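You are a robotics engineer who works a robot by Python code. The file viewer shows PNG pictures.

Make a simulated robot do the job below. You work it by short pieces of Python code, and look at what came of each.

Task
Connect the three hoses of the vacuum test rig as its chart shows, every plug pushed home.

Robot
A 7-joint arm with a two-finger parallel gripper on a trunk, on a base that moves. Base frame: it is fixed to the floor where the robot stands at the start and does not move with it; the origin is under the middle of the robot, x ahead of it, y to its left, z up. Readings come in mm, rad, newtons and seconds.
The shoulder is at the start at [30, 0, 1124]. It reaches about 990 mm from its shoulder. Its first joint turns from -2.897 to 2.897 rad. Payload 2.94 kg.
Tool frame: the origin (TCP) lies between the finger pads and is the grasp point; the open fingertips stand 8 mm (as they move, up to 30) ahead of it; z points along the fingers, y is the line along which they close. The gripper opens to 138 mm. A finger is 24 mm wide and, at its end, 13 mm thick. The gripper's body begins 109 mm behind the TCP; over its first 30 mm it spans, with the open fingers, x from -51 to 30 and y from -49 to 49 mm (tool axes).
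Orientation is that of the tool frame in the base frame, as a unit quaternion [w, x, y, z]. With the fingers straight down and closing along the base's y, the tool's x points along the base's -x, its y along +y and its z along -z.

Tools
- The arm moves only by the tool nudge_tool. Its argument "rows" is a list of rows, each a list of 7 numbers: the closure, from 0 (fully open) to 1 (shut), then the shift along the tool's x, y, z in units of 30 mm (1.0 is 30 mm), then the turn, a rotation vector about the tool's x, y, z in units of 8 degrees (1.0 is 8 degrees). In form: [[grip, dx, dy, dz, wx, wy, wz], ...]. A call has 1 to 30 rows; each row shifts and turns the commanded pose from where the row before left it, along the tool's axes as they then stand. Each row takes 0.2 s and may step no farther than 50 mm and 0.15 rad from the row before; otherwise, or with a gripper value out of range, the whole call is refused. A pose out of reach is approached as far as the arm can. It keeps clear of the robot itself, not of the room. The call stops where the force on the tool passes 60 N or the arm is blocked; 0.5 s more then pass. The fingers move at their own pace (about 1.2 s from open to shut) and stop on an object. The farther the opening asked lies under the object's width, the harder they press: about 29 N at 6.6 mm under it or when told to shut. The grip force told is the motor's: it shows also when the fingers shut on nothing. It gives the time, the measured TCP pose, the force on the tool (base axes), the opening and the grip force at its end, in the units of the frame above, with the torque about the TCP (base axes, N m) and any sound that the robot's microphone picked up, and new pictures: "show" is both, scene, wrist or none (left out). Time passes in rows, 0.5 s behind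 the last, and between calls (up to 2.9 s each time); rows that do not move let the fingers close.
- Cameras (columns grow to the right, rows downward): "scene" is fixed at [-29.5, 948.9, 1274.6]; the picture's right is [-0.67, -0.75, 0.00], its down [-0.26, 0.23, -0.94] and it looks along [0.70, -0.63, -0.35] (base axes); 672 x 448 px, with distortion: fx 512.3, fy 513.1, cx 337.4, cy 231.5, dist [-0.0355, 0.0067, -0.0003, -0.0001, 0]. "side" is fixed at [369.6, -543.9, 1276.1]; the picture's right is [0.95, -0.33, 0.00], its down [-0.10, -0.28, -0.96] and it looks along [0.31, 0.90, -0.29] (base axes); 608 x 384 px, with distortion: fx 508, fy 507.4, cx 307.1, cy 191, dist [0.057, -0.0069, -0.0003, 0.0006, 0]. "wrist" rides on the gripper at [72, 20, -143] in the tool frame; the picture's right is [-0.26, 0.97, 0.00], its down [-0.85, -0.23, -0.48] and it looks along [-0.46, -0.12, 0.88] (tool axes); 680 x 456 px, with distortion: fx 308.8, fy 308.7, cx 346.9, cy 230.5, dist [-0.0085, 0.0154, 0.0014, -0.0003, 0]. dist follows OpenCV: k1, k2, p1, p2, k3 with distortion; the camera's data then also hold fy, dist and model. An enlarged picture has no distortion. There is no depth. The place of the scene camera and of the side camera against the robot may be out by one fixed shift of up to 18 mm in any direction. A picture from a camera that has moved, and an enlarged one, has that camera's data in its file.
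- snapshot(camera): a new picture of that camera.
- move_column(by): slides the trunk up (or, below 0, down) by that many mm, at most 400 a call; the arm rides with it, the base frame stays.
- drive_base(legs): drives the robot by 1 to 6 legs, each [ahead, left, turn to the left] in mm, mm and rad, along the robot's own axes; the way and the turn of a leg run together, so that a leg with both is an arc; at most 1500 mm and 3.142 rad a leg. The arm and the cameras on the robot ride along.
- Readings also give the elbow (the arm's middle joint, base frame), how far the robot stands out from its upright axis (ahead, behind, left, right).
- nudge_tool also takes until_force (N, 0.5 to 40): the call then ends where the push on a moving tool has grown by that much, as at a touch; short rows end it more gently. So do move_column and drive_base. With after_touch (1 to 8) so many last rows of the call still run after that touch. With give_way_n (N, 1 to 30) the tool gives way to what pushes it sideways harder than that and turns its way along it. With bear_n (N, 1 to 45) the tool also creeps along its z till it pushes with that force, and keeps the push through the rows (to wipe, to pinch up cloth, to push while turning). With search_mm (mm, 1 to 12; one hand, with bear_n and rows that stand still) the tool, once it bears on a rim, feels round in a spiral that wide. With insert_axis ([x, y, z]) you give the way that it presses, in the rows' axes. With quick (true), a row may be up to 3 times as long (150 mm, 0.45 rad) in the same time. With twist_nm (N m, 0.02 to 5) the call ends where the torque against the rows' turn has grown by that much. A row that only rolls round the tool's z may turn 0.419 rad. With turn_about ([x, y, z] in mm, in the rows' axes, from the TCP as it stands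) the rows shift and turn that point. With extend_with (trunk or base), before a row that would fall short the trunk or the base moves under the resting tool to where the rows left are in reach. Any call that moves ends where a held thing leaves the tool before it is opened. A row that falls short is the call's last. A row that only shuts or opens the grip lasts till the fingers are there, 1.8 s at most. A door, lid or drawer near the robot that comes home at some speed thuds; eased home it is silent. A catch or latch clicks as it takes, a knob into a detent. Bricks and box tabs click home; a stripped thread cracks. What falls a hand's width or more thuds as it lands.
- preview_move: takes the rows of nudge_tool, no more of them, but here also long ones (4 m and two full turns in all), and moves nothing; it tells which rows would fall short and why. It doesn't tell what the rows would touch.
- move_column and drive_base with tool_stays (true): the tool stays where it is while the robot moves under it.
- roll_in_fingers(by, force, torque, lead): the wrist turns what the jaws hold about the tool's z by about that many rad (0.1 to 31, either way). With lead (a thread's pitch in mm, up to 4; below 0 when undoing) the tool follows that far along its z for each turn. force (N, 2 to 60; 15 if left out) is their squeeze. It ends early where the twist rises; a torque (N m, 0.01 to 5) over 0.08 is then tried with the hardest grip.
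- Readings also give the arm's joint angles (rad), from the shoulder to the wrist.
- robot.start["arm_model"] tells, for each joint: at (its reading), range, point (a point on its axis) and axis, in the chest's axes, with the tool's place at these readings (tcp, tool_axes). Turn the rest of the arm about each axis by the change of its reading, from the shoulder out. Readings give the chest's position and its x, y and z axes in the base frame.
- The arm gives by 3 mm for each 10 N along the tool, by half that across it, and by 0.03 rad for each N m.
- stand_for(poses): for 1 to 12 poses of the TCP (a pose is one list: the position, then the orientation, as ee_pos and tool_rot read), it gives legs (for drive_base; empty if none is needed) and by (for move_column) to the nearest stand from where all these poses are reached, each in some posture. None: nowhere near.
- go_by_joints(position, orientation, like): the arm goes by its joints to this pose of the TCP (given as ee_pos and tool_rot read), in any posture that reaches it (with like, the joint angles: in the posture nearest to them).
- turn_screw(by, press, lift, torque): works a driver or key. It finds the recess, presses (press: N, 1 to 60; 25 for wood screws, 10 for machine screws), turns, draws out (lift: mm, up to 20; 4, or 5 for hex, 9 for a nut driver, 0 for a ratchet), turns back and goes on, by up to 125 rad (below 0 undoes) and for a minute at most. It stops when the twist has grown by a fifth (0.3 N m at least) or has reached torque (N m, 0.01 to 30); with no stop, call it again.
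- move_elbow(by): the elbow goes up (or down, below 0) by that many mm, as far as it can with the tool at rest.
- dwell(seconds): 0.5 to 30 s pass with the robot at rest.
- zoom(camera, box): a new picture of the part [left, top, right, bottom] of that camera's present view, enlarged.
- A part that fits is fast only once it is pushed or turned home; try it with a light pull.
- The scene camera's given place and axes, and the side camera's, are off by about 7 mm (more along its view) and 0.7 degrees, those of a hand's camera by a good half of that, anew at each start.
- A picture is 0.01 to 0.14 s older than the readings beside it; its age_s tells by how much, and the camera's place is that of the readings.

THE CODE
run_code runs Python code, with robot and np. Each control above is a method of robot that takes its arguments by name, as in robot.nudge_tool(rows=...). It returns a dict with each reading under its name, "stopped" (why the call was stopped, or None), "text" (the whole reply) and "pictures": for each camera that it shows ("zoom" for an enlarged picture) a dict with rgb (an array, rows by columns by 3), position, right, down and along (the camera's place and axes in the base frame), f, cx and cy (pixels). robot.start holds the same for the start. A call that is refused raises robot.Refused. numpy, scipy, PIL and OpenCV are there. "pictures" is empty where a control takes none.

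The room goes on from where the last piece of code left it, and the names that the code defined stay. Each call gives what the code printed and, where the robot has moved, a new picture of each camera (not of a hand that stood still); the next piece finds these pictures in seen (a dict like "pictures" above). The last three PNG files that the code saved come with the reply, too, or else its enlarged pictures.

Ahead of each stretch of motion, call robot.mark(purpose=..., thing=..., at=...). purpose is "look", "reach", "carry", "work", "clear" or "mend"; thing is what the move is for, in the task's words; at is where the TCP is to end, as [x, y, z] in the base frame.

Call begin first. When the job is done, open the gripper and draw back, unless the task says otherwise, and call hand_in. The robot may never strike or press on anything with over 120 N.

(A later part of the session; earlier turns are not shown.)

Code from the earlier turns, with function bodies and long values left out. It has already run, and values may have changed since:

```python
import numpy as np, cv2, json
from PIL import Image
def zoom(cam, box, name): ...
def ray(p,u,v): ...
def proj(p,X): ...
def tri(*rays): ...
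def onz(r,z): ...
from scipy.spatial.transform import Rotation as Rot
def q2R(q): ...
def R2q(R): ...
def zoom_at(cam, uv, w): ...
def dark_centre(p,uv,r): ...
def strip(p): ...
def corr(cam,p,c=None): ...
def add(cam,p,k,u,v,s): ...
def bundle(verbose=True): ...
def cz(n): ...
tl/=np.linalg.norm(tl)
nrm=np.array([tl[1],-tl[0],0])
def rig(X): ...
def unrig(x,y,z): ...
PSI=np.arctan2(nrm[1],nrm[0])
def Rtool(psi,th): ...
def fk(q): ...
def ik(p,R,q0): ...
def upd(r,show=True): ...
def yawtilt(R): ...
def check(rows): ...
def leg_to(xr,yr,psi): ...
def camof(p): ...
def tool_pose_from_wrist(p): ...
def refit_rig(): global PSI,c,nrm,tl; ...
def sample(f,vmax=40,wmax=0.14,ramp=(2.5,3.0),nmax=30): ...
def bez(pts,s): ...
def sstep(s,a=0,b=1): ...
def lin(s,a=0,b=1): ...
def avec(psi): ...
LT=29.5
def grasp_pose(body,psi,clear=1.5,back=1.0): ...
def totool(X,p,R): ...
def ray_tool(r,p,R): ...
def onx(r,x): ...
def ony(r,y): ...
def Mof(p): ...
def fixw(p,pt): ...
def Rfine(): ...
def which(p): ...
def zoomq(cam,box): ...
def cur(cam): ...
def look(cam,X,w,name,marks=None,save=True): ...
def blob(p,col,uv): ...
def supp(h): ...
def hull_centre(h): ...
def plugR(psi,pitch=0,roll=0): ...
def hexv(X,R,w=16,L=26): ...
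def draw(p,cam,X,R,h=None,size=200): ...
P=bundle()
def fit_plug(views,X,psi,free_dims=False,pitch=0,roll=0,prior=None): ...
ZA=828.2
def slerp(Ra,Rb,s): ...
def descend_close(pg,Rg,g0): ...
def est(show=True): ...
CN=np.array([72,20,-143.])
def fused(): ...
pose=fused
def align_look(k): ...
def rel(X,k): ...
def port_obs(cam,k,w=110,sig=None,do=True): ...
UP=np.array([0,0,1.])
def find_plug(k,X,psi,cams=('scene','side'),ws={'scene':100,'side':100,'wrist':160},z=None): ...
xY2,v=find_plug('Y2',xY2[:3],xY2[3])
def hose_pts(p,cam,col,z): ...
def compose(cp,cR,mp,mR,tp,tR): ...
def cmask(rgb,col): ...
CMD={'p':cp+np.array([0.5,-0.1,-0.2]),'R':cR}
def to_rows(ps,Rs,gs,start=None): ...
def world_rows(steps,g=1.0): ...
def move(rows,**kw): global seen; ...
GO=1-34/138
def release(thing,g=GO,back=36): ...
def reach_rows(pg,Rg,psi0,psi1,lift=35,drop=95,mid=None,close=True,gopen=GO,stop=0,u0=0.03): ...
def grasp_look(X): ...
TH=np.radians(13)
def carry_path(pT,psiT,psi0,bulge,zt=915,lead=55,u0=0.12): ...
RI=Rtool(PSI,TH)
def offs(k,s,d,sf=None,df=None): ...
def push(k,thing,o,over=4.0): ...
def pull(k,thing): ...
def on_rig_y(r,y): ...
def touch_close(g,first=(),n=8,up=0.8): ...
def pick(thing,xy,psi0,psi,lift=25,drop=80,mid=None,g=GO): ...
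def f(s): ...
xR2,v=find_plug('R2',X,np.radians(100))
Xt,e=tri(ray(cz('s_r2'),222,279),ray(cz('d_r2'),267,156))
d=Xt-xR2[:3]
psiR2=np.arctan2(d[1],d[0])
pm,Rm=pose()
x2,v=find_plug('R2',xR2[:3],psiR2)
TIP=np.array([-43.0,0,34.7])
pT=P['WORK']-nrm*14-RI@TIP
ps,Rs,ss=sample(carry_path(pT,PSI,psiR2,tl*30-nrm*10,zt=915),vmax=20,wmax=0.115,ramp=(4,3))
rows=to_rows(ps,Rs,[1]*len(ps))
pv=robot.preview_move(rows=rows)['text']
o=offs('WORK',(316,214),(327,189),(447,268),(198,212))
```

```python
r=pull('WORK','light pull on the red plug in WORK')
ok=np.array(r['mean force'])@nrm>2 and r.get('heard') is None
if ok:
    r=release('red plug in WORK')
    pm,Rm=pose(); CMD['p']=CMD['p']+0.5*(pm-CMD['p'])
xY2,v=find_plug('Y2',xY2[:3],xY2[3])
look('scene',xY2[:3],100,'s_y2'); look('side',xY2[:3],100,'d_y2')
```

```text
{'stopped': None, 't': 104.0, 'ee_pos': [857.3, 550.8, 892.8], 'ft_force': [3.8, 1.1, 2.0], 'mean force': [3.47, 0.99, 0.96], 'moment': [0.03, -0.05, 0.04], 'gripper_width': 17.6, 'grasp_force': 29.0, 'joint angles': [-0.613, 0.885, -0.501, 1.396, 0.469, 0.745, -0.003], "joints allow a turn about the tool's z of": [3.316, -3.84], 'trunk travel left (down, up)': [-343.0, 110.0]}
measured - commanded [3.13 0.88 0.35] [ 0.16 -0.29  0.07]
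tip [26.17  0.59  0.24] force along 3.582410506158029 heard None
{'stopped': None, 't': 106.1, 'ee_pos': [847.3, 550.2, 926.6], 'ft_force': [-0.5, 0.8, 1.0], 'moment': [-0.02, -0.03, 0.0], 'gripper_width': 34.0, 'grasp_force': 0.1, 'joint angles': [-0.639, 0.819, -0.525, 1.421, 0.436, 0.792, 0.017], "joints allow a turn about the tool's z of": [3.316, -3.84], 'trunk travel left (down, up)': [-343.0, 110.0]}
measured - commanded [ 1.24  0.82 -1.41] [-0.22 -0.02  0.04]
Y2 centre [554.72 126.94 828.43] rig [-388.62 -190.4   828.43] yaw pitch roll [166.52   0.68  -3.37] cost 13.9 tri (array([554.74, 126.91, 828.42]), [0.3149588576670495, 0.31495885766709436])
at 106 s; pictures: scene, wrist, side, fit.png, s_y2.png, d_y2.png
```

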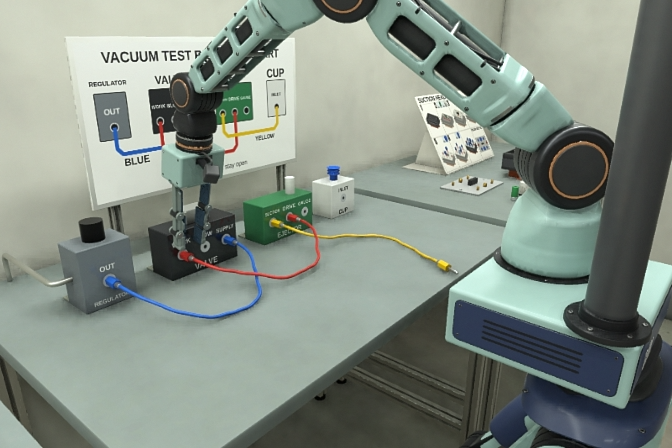

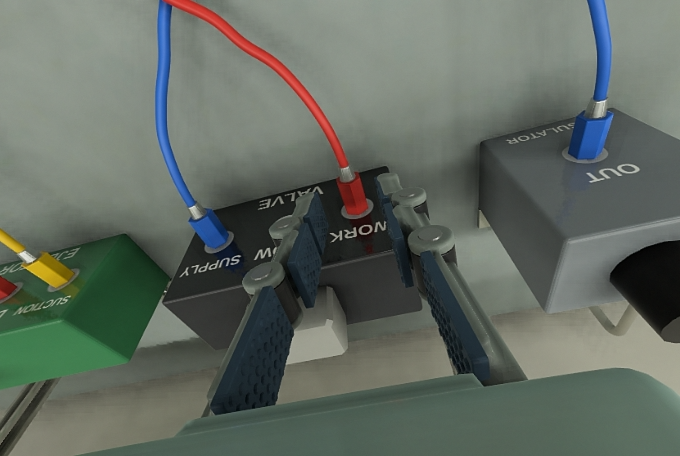

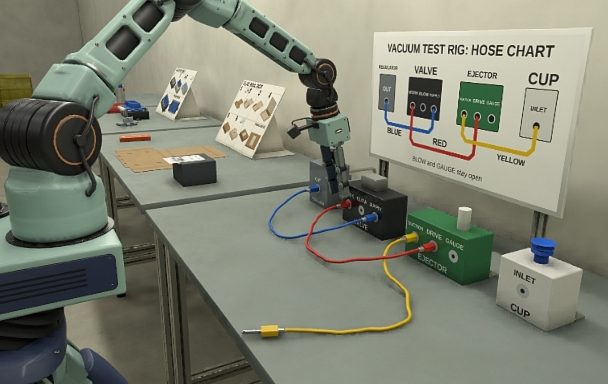

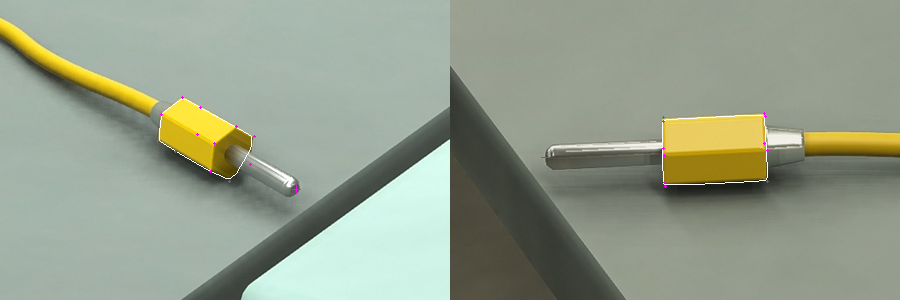

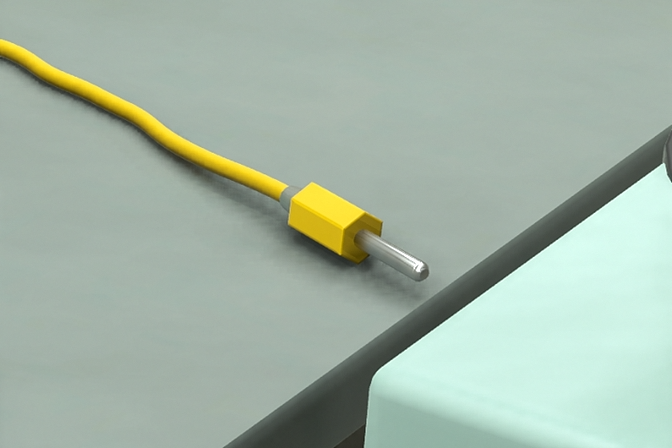

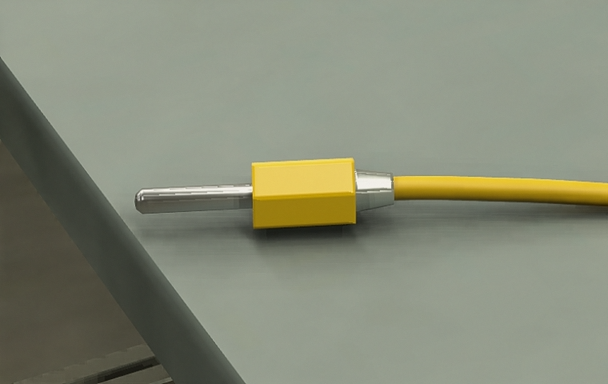

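```python
Xt,e=tri(ray(cz('s_y2'),418,270),ray(cz('d_y2'),148,201)); d=Xt-xY2[:3]; psiY2=np.arctan2(d[1],d[0])-2*np.pi; print(Xt,e,np.degrees(psiY2),np.linalg.norm(d))
pg,Rg=grasp_pose([xY2[0],xY2[1],0],psiY2,clear=0.0,back=2.3)
pS=CMD['p'].copy(); ps0=yawtilt(CMD['R'])[0]; zg=Rg[:,2]
pts=[pS,pS-nrm*50+UP*22,unrig(-250,20,955),pg-zg*95,pg-zg*32]
def f(s):
    if s<0.9:
        t=s/0.9; return bez(pts,t),Rtool(ps0+(psiY2-ps0)*t,TH)
    return pg-zg*(4+28*(1-s)/0.1),Rg
ps,Rs,ss=sample(f,vmax=28,wmax=0.148,ramp=(2,3.5))
rows=to_rows(ps,Rs,[GO]*len(ps)); print(check(rows),pg)
for p_,R_ in list(zip(ps,Rs))[::2]+list(zip(ps,Rs))[-4:]: print(rig(p_+R_[:,2]*LT),round(np.degrees(yawtilt(R_)[0])),'cam',rig(p_+R_@CN))
print(robot.preview_move(rows=rows)['text'])
```

```text
[516.2  136.24 828.68] [0.09672828996386092, 0.09672828996378809] -193.57932061899325 39.62268175270007
(29, np.float64(26.9), np.float64(0.142)) [563.4  124.84 852.44]
[-29.84 180.25 898.99] 7 cam [-138.02  204.12 1050.87]
[-48.28 172.68 904.59] -7 cam [-147.23  222.5  1056.47]
[-76.26 153.78 909.8 ] -24 cam [-157.22  229.4  1061.68]
[-109.68  125.55  913.69] -40 cam [-166.13  220.87 1065.57]
[-146.63   89.83  916.18] -56 cam [-174.02  197.17 1068.06]
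[-184.49   49.5   917.13] -72 cam [-181.26  160.23 1069.01]
[-220.65    7.99  916.52] -87 cam [-188.42  113.97 1068.41]
[-255.24  -34.22  914.31] -103 cam [-196.5    59.71 1066.19]
[-288.37  -76.81  910.16] -118 cam [-206.59   -2.09 1062.04]
[-319.08 -117.99  903.53] -134 cam [-219.62  -69.21 1055.41]
[-344.62 -153.07  894.26] -151 cam [-235.46 -134.21 1046.14]
[-363.91 -179.09  882.02] -167 cam [-253.85 -191.67 1033.9 ]
[-376.13 -192.97  866.45] 177 cam [-274.03 -235.98 1018.33]
[-382.47 -192.96  842.6 ] 166 cam [-289.58 -253.32  994.48]
[-385.67 -191.63  827.6 ] 166 cam [-292.77 -251.99  979.48]
[-379.36 -194.35  857.29] 168 cam [-284.41 -251.41 1009.17]
[-382.47 -192.96  842.6 ] 166 cam [-289.58 -253.32  994.48]
[-384.87 -191.96  831.35] 166 cam [-291.98 -252.32  983.23]
[-385.67 -191.63  827.6 ] 166 cam [-292.77 -251.99  979.48]
every row is in reach
at 106 s; pictures: scene, wrist, side
```

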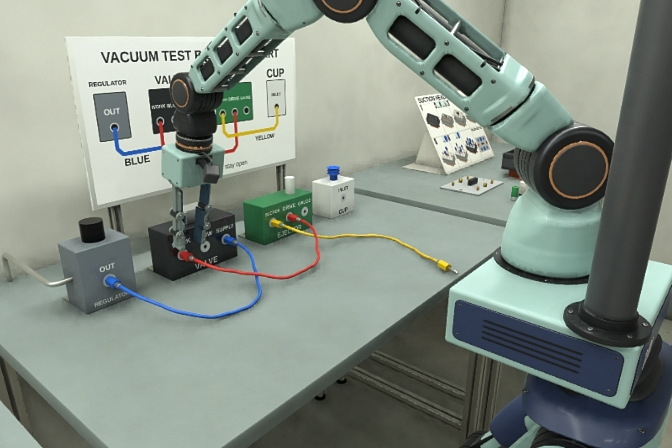

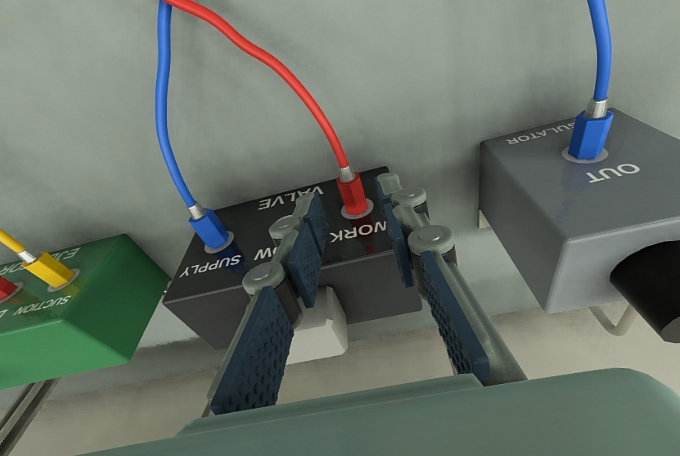

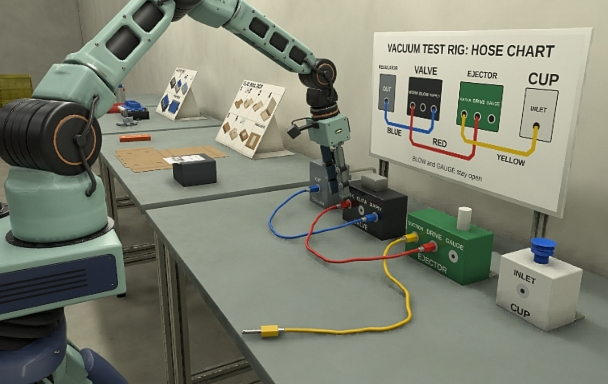

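```python
robot.mark(purpose='reach',thing='yellow hose, second plug',at=[float(x) for x in pg])
r=move(rows)
pm,Rm=pose(); print(pm-pg,np.degrees(yawtilt(Rm)))
if r['stopped'] is None and np.linalg.norm((pm-pg)[:2])<4 and np.degrees(np.linalg.norm(Rot.from_matrix(Rm@Rg.T).as_rotvec()))<2:
    e=(pg-pm); e[2]=0; e*=0.7; Rk=CMD['R'].copy()
    r=move(touch_close(GO,first=[e*0.5-UP*1.2,e*0.5-UP*1.2],n=9),until_force=3,after_touch=3)
    p,R=pose(); print('grasp',p-pg,np.degrees(yawtilt(R)))
    CMD['p']=np.r_[(p[:2]+(pm+e)[:2])/2,p[2]]; CMD['R']=Rk
X=np.array([xY2[0],xY2[1],ZA]); m=[CMD['p']+CMD['R']@TIP]
look('scene',X,100,'s_g',m); look('side',X,100,'d_g',m); look('wrist',X,200,'w_g',m)
```

```text
{'stopped': None, 't': 112.2, 'ee_pos': [564.0, 125.0, 855.8], 'ft_force': [0.2, -0.1, -0.2], 'moment': [0.01, -0.01, -0.02], 'gripper_width': 34.0, 'grasp_force': 0.0, 'joint angles': [-0.342, 1.019, -1.208, 2.159, 1.007, 1.091, 2.035], "joints allow a turn about the tool's z of": [1.047, -6.283], 'trunk travel left (down, up)': [-343.0, 110.0]}
measured - commanded [-0.13  0.06 -0.82] [0.36 0.   0.16]
[ 0.75 -0.16  3.08] [166.58  13.09]
{'stopped': None, 't': 115.3, 'ee_pos': [563.9, 124.6, 853.8], 'ft_force': [-0.4, -0.4, 1.1], 'mean force': [0.04, 0.01, 0.36], 'moment': [0.01, 0.0, -0.02], 'gripper_width': 17.8, 'grasp_force': 29.1, 'joint angles': [-0.34, 1.023, -1.197, 2.159, 1.014, 1.084, 2.033], "joints allow a turn about the tool's z of": [1.047, -6.283], 'a touch in row 8; it went on from row 12': '', 'trunk travel left (down, up)': [-344.0, 110.0]}
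measured - commanded [0.59 0.05 8.08] [ 0.3  -0.09  0.2 ]
grasp [ 0.94 -0.05  1.38] [166.62  12.98]
s_g [[419.5, 267.5]]
d_g [[145.9, 196.2]]
w_g [[388.1, 385.1]]
at 115 s; pictures: scene, wrist, side, s_g.png, d_g.png, w_g.png
```

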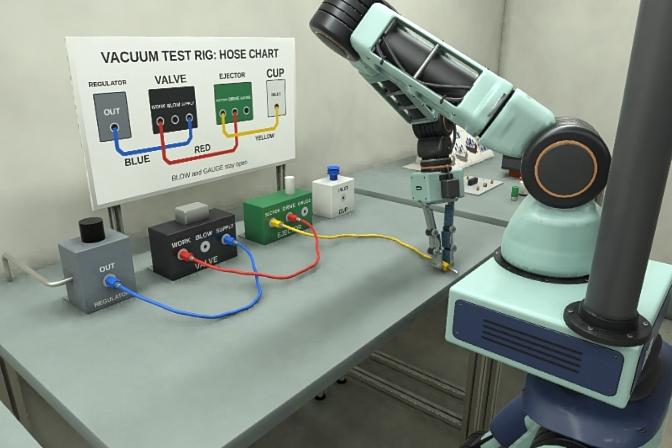

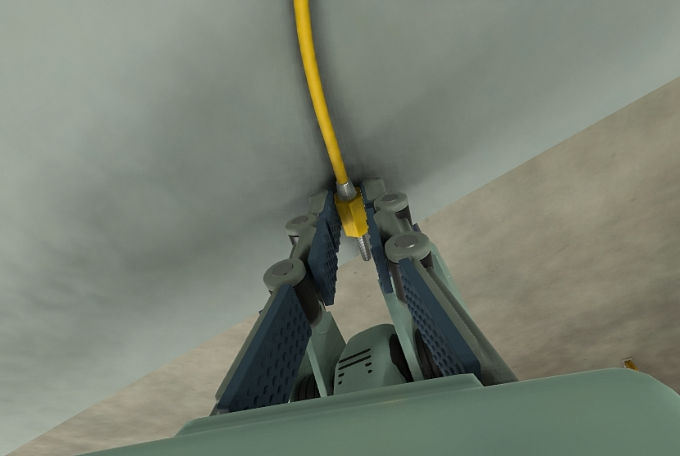

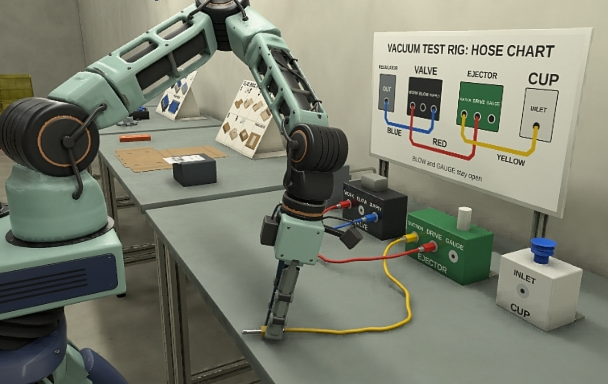

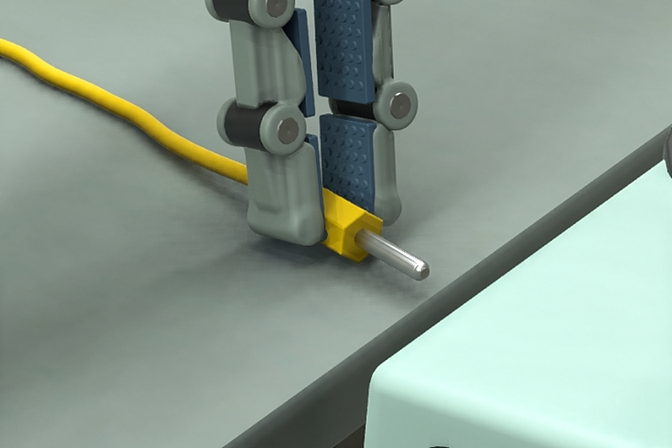

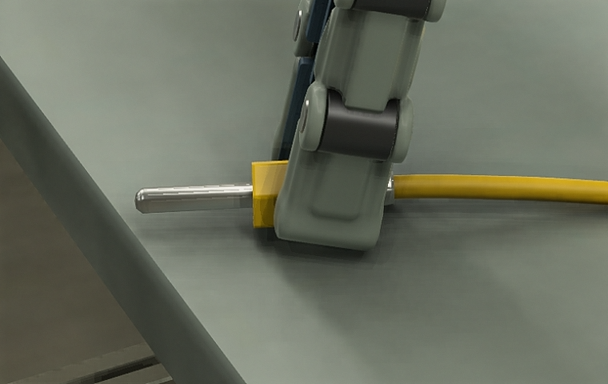

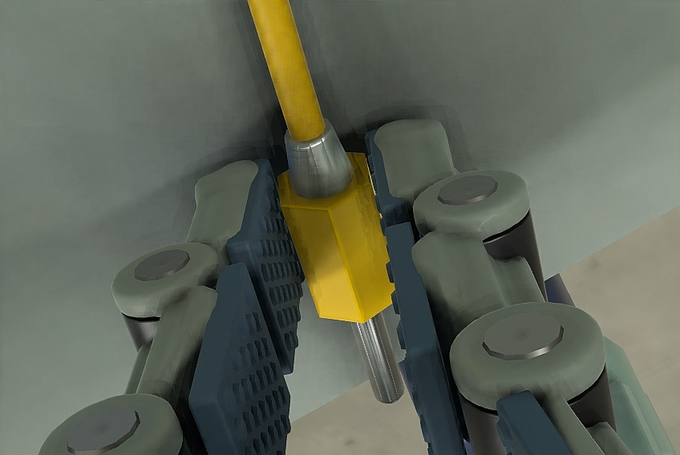

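```python
CMD['p'][2]=853.0
TIP=np.array([-43.3,0,34.0]); pT=P['INLET']-nrm*14-RI@TIP
pS=CMD['p'].copy()
pts=[pS,pS+UP*35,pS+UP*65-tl*25+nrm*5,unrig(-290,-360,925),pT-nrm*75+UP*8,pT]
def f(s): return bez(pts,s),Rtool(psiY2+(PSI-psiY2)*lin(s,0.1,0.94),TH)
ps,Rs,ss=sample(f,vmax=20,wmax=0.149,ramp=(3,2.5))
rows=to_rows(ps,Rs,[1]*len(ps)); print(check(rows),pT)
for p_,R_ in list(zip(ps,Rs)): print(rig(p_+R_@TIP),round(np.degrees(yawtilt(R_)[0])))
pv=robot.preview_move(rows=rows)['text']; print(pv)
if pv.startswith('every row is in reach') and len(rows)<=30:
    robot.mark(purpose='carry',thing='yellow hose, second plug to cup INLET',at=[float(x) for x in pT])
    r=move(rows); align_look('INLET')
```

```text
(29, np.float64(18.8), np.float64(0.146)) [898.29  34.99 892.14]
[-425.79 -174.91  832.89] 166
[-425.21 -176.59  842.53] 166
[-425.37 -184.    849.83] 172
[-425.21 -194.71  855.09] -180
[-423.19 -206.64  860.05] -172
[-419.18 -219.6   864.67] -163
[-413.11 -233.37  868.92] -155
[-404.92 -247.69  872.77] -146
[-394.63 -262.28  876.21] -138
[-382.26 -276.87  879.21] -130
[-367.89 -291.15  881.75] -121
[-351.62 -304.85  883.83] -113
[-333.6  -317.68  885.45] -104
[-313.99 -329.39  886.6 ] -96
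[-293.01 -339.75  887.29] -88
[-270.87 -348.55  887.53] -79
[-247.82 -355.64  887.33] -71
[-224.13 -360.89  886.74] -62
[-200.08 -364.22  885.77] -54
[-175.96 -365.63  884.46] -46
[-152.08 -365.13  882.86] -37
[-128.76 -362.83  881.03] -29
[-106.3  -358.88  879.02] -21
[ -85.04 -353.5   876.91] -12
[ -65.29 -346.97  874.77] -4
[ -47.38 -339.66  872.69] 5
[ -29.54 -335.43  870.53] 9
[ -17.82 -335.18  869.18] 9
[ -13.91 -335.16  868.75] 9
every row is in reach
{'stopped': None, 't': 121.7, 'ee_pos': [899.3, 35.5, 894.1], 'ft_force': [-0.4, -0.1, -0.2], 'moment': [0.01, -0.01, 0.02], 'gripper_width': 17.8, 'grasp_force': 28.9, 'joint angles': [0.442, 0.941, -0.246, 1.197, 0.435, 0.86, -0.834], "joints allow a turn about the tool's z of": [4.189, -2.793], 'trunk travel left (down, up)': [-344.0, 110.0]}
measured - commanded [1.53 0.11 1.63] [-0.   -0.48  0.1 ]
s_a [[292.4, 218.6], [316.3, 219.4]]
d_a [[361.4, 179.7], [331.5, 183.3]]
w_a [[356.7, 272.9], [339.8, 228.0]]
at 122 s; pictures: scene, wrist, side, s_a.png, d_a.png, w_a.png
```

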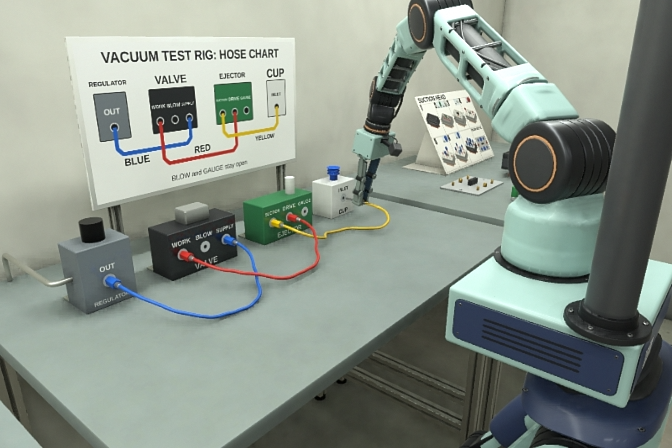

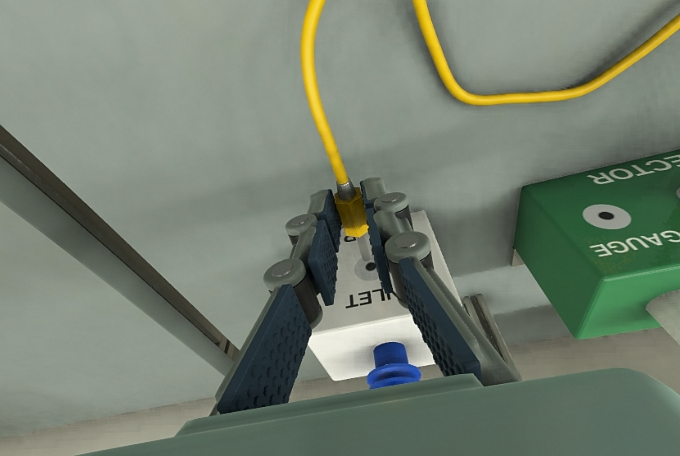

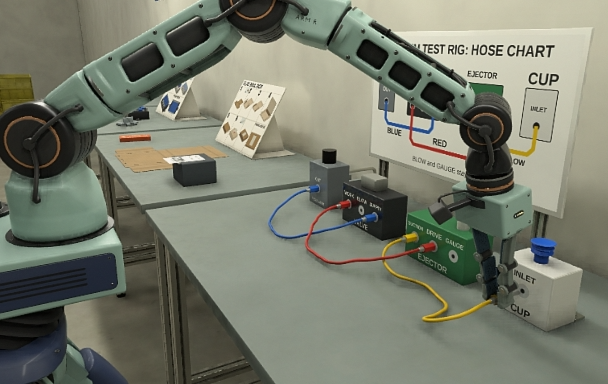

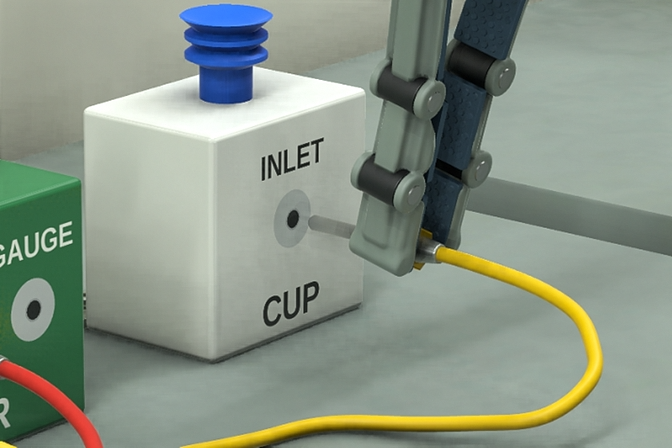

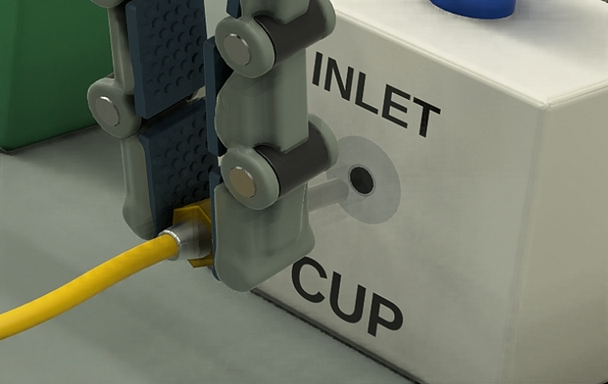

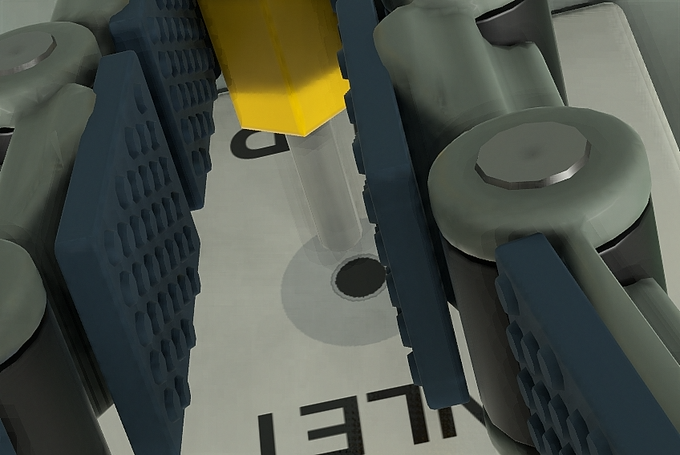

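```python
o=offs('INLET',(315,222),(335,189),(437,254),(171,244))
if abs(o[1])<3 and abs(o[2])<3.5:
    r=push('INLET','yellow plug into cup INLET',o); align_look('INLET')
```

```text
tip [-11.25  -0.67   0.48] [0.13 0.13]
ferrule [-72.88  -0.13  -0.34] [0.05 0.05]
by pose [-12.28  -0.08   2.05]
{'stopped': None, 't': 125.8, 'ee_pos': [935.9, 41.6, 893.2], 'ft_force': [-10.6, -0.5, 3.7], 'moment': [-0.02, 0.19, 0.07], 'gripper_width': 17.8, 'grasp_force': 28.8, 'joint angles': [0.426, 1.058, -0.258, 0.967, 0.412, 0.976, -0.747], "joints allow a turn about the tool's z of": [4.014, -2.618], 'trunk travel left (down, up)': [-344.0, 110.0]}
measured - commanded [-4.05 -1.18  1.28] [-0.04  0.32  0.16]
tip [23.93  0.28  0.52] force along -10.547009074769706 heard None
s_a [[363.1, 231.3], [317.2, 219.4]]
d_a [[271.7, 205.1], [330.4, 183.4]]
w_a [[298.2, 102.7], [339.7, 228.0]]
at 126 s; pictures: scene, wrist, side, s_a.png, d_a.png, w_a.png
```

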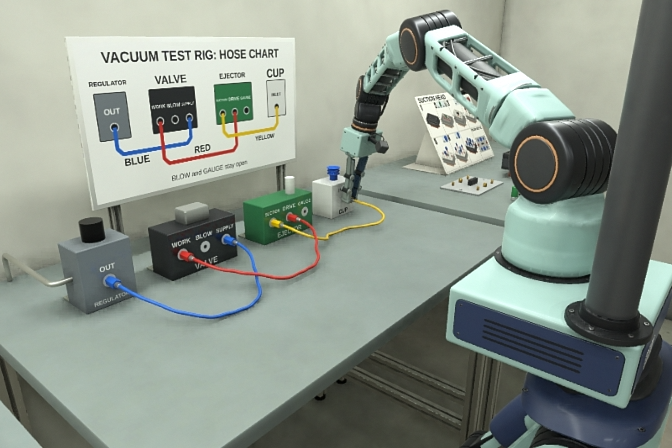

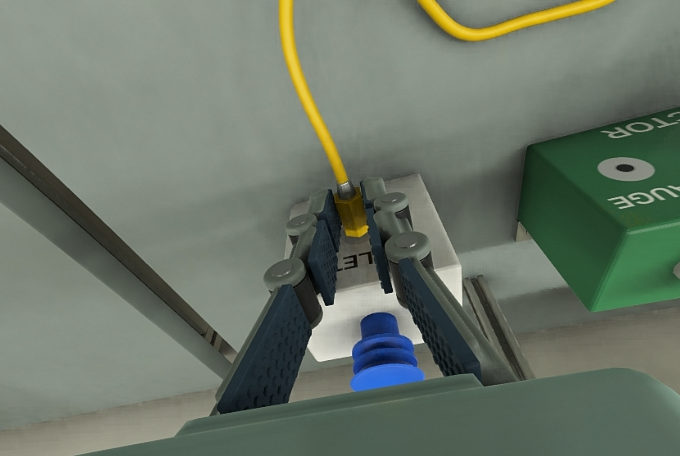

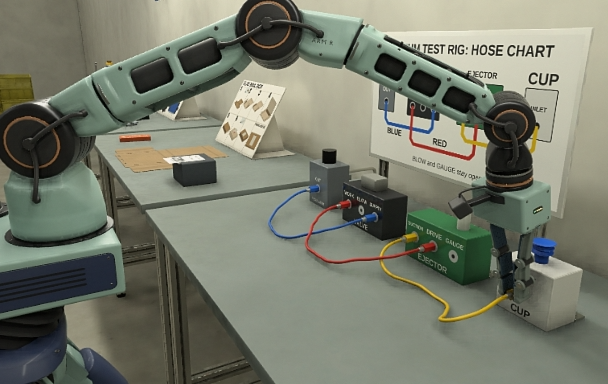

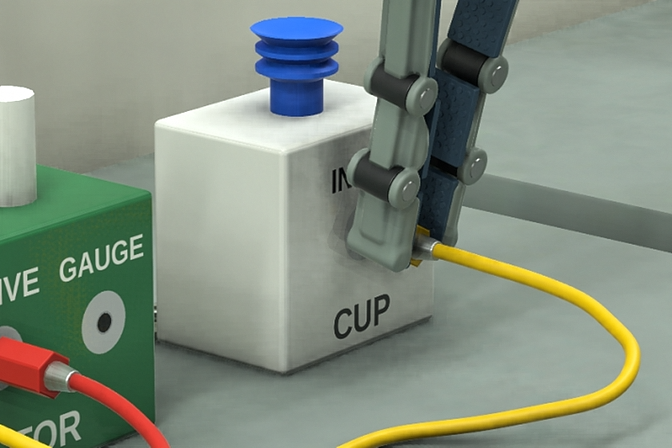

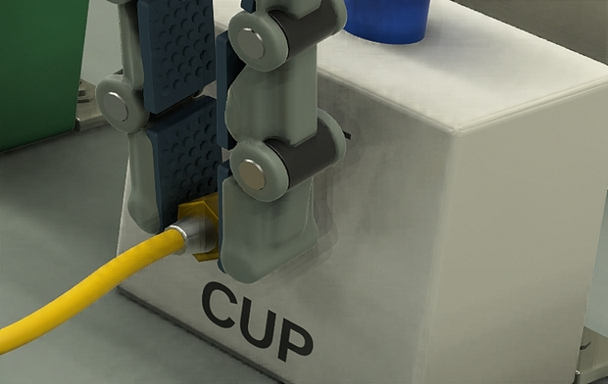

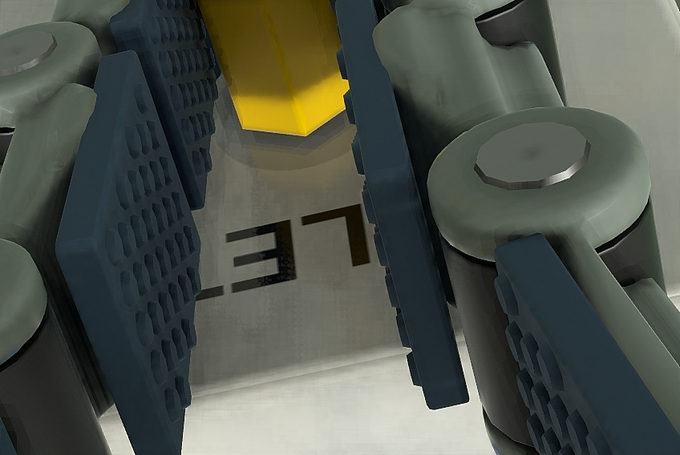

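```python
robot.mark(purpose='work',thing='yellow plug home in cup INLET',at=[float(x) for x in pose()[0]+nrm*2])
r=move(world_rows([nrm*1.5,nrm*1.5,nrm*1.2]),until_force=14)
p,R=pose(); print('tip',rel(p+R@TIP,'INLET'),'force along',np.array(r['ft_force'])@nrm,'heard',r.get('heard'))
align_look('INLET')
```

```text
{'stopped': None, 't': 126.5, 'ee_pos': [938.4, 42.1, 894.1], 'ft_force': [-14.2, -0.8, 5.0], 'moment': [0.01, 0.18, 0.08], 'gripper_width': 17.8, 'grasp_force': 28.9, 'joint angles': [0.426, 1.066, -0.26, 0.949, 0.41, 0.986, -0.74], "joints allow a turn about the tool's z of": [4.014, -2.618], 'trunk travel left (down, up)': [-344.0, 110.0], 'heard': 'snap'}
measured - commanded [-5.4  -0.34  2.17] [0.02 0.33 0.2 ]
tip [26.93  1.38  1.42] force along -14.149455746095432 heard snap
s_a [[370.4, 234.4], [317.2, 219.6]]
d_a [[267.5, 212.4], [330.5, 183.7]]
w_a [[284.2, 83.4], [339.8, 228.1]]
at 127 s; pictures: scene, wrist, side, s_a.png, d_a.png, w_a.png
```

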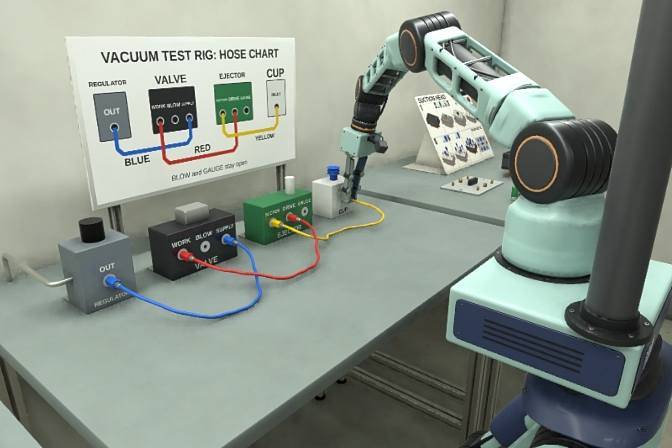

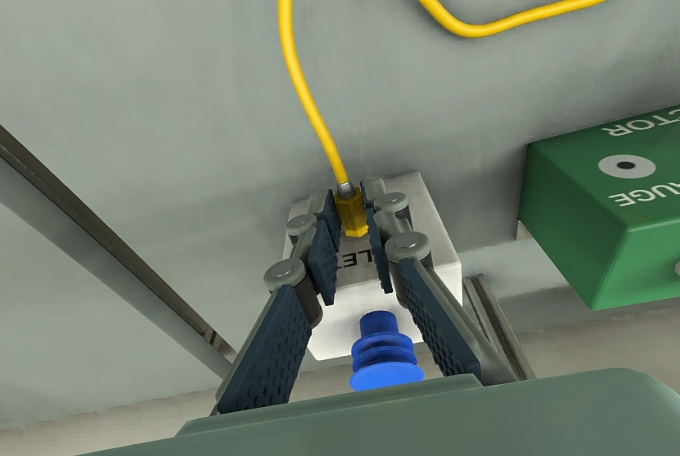

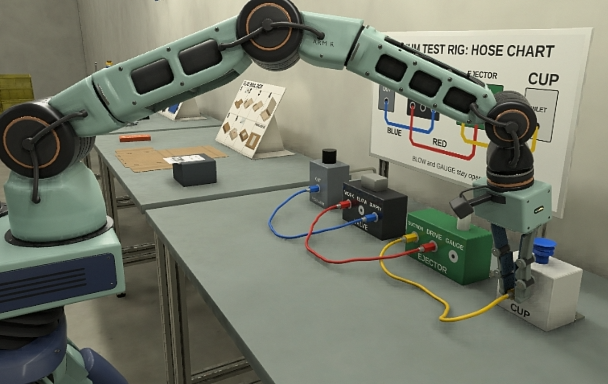

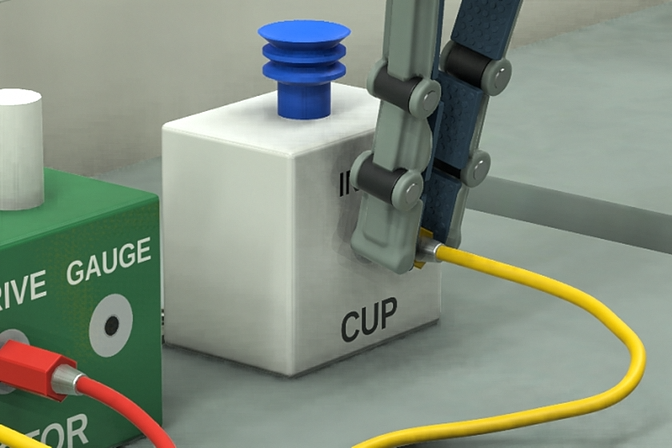

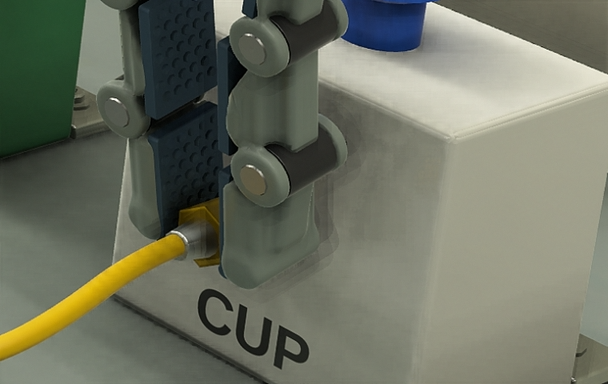

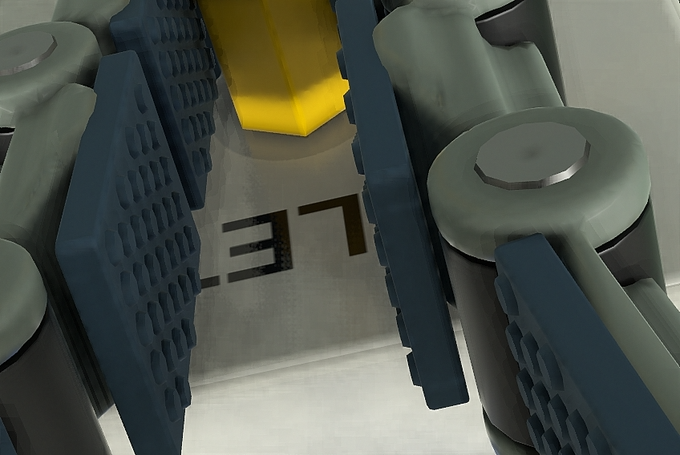

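```python
r=pull('INLET','light pull on the yellow plug in INLET')
ok=np.array(r['mean force'])@nrm>2 and r.get('heard') is None
if ok:
    pS,RS=CMD['p'].copy(),CMD['R'].copy(); pE=unrig(-260,-290,1060)
    def f(s): return bez([pS,pS-RS[:,2]*110,pE],s),RS
    ps,Rs,ss=sample(f,vmax=32,ramp=(3,3))
    gs=[GO*(1-lin(s,0.3,0.95)) for s in ss]
    rows=[[GO,0,0,0,0,0,0]]+to_rows(ps,Rs,gs)+[[0,0,0,0,0,0,0]]; print(check(rows))
    robot.mark(purpose='clear',thing='yellow plug in INLET',at=[float(x) for x in pE])
    r=move(rows)
```

```text
{'stopped': None, 't': 127.6, 'ee_pos': [938.0, 42.3, 893.7], 'ft_force': [3.9, -1.7, 3.9], 'mean force': [3.48, -2.03, 2.42], 'moment': [-0.09, -0.05, -0.06], 'gripper_width': 17.8, 'grasp_force': 28.9, 'joint angles': [0.408, 1.045, -0.29, 0.995, 0.452, 0.958, -0.77], "joints allow a turn about the tool's z of": [4.014, -2.618], 'trunk travel left (down, up)': [-344.0, 110.0]}
measured - commanded [3.23 0.33 1.67] [-0.2  -0.43  0.07]
tip [26.1   0.44  1.53] force along 3.1180544281034854 heard None
(15, np.float64(30.4), np.float64(0.0))
{'stopped': None, 't': 131.8, 'ee_pos': [698.3, 49.0, 1059.3], 'ft_force': [0.7, 0.1, -0.2], 'moment': [0.0, 0.01, 0.02], 'gripper_width': 138.0, 'grasp_force': 0.1, 'joint angles': [0.422, 0.255, -0.363, 1.836, 0.307, 0.923, -0.935], "joints allow a turn about the tool's z of": [4.538, -2.094], 'trunk travel left (down, up)': [-343.0, 111.0]}
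measured - commanded [ 0.62 -0.05 -0.54] [-0.17  0.08 -0.27]
at 132 s; pictures: scene, wrist, side
```

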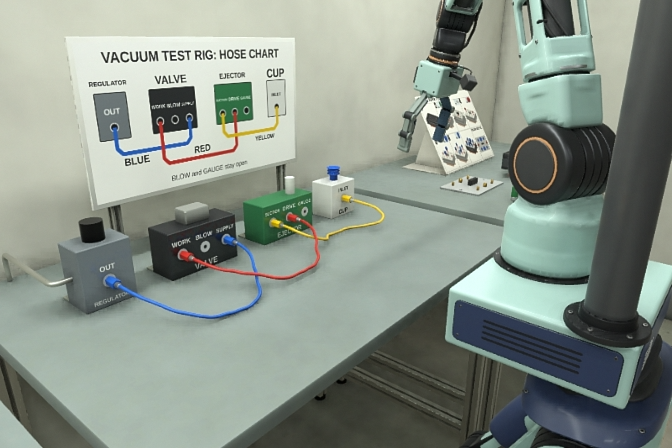

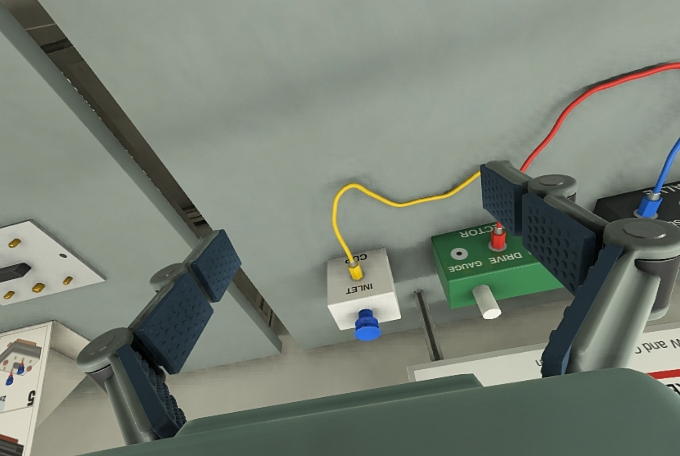

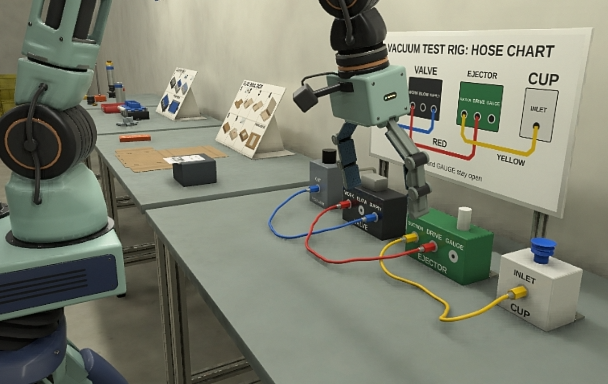

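```python
rowsI=[]
for cam in('scene','side'):
    t=[]
    for k in['OUT','WORK','SUPPLY','SUCTION','DRIVE','INLET']:
        p=look(cam,P[k]-nrm*13,100,'tmp',save=False); q=corr(cam,p); im=p['rgb'].copy()
        for u in proj(q,hexv(P[k]-nrm*13,plugR(PSI),15.6,26)): cv2.circle(im,(int(round(u[0])),int(round(u[1]))),1,(255,0,255),-1)
        u=proj(q,P[k]-nrm*13)[0].astype(int); t.append(im[u[1]-110:u[1]+90,u[0]-110:u[0]+110])
    rowsI.append(np.vstack([np.hstack(t[:3]),np.hstack(t[3:])]))
Image.fromarray(rowsI[0]).save('end_scene.png'); Image.fromarray(rowsI[1]).save('end_side.png')
zoom('scene',[45,150,405,340],'s_end')
```

```text
s_end (448, 672, 3) {'position': array([ -29.5,  948.9, 1274.6]), 'right': array([-0.67, -0.75,  0.  ]), 'down': array([-0.26,  0.23, -0.94]), 'along': array([ 0.7 , -0.63, -0.35]), 'f': 946.1, 'cx': 546.7, 'cy': 198.5, 'age_s': 0.073}
at 132 s; pictures: end_scene.png, end_side.png, s_end.png
```

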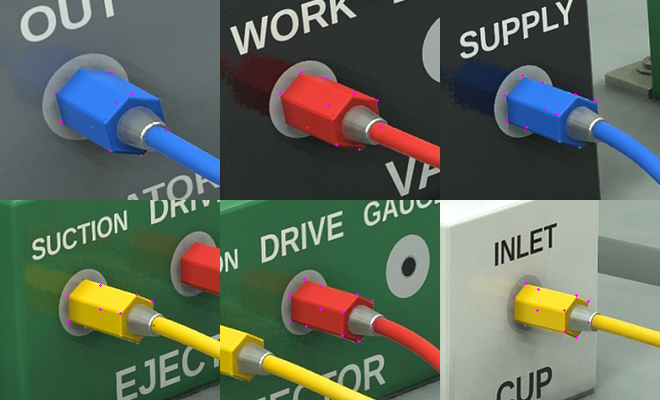

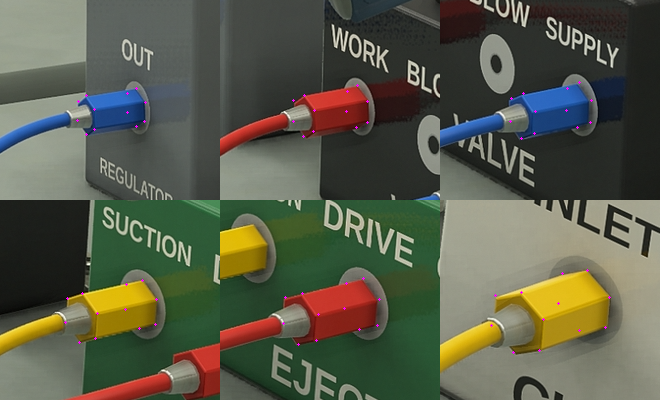

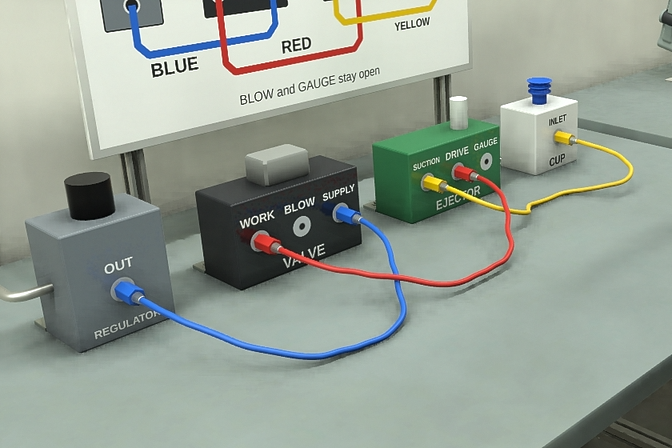

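Request:
hand_in()

```text
Handed in.
```

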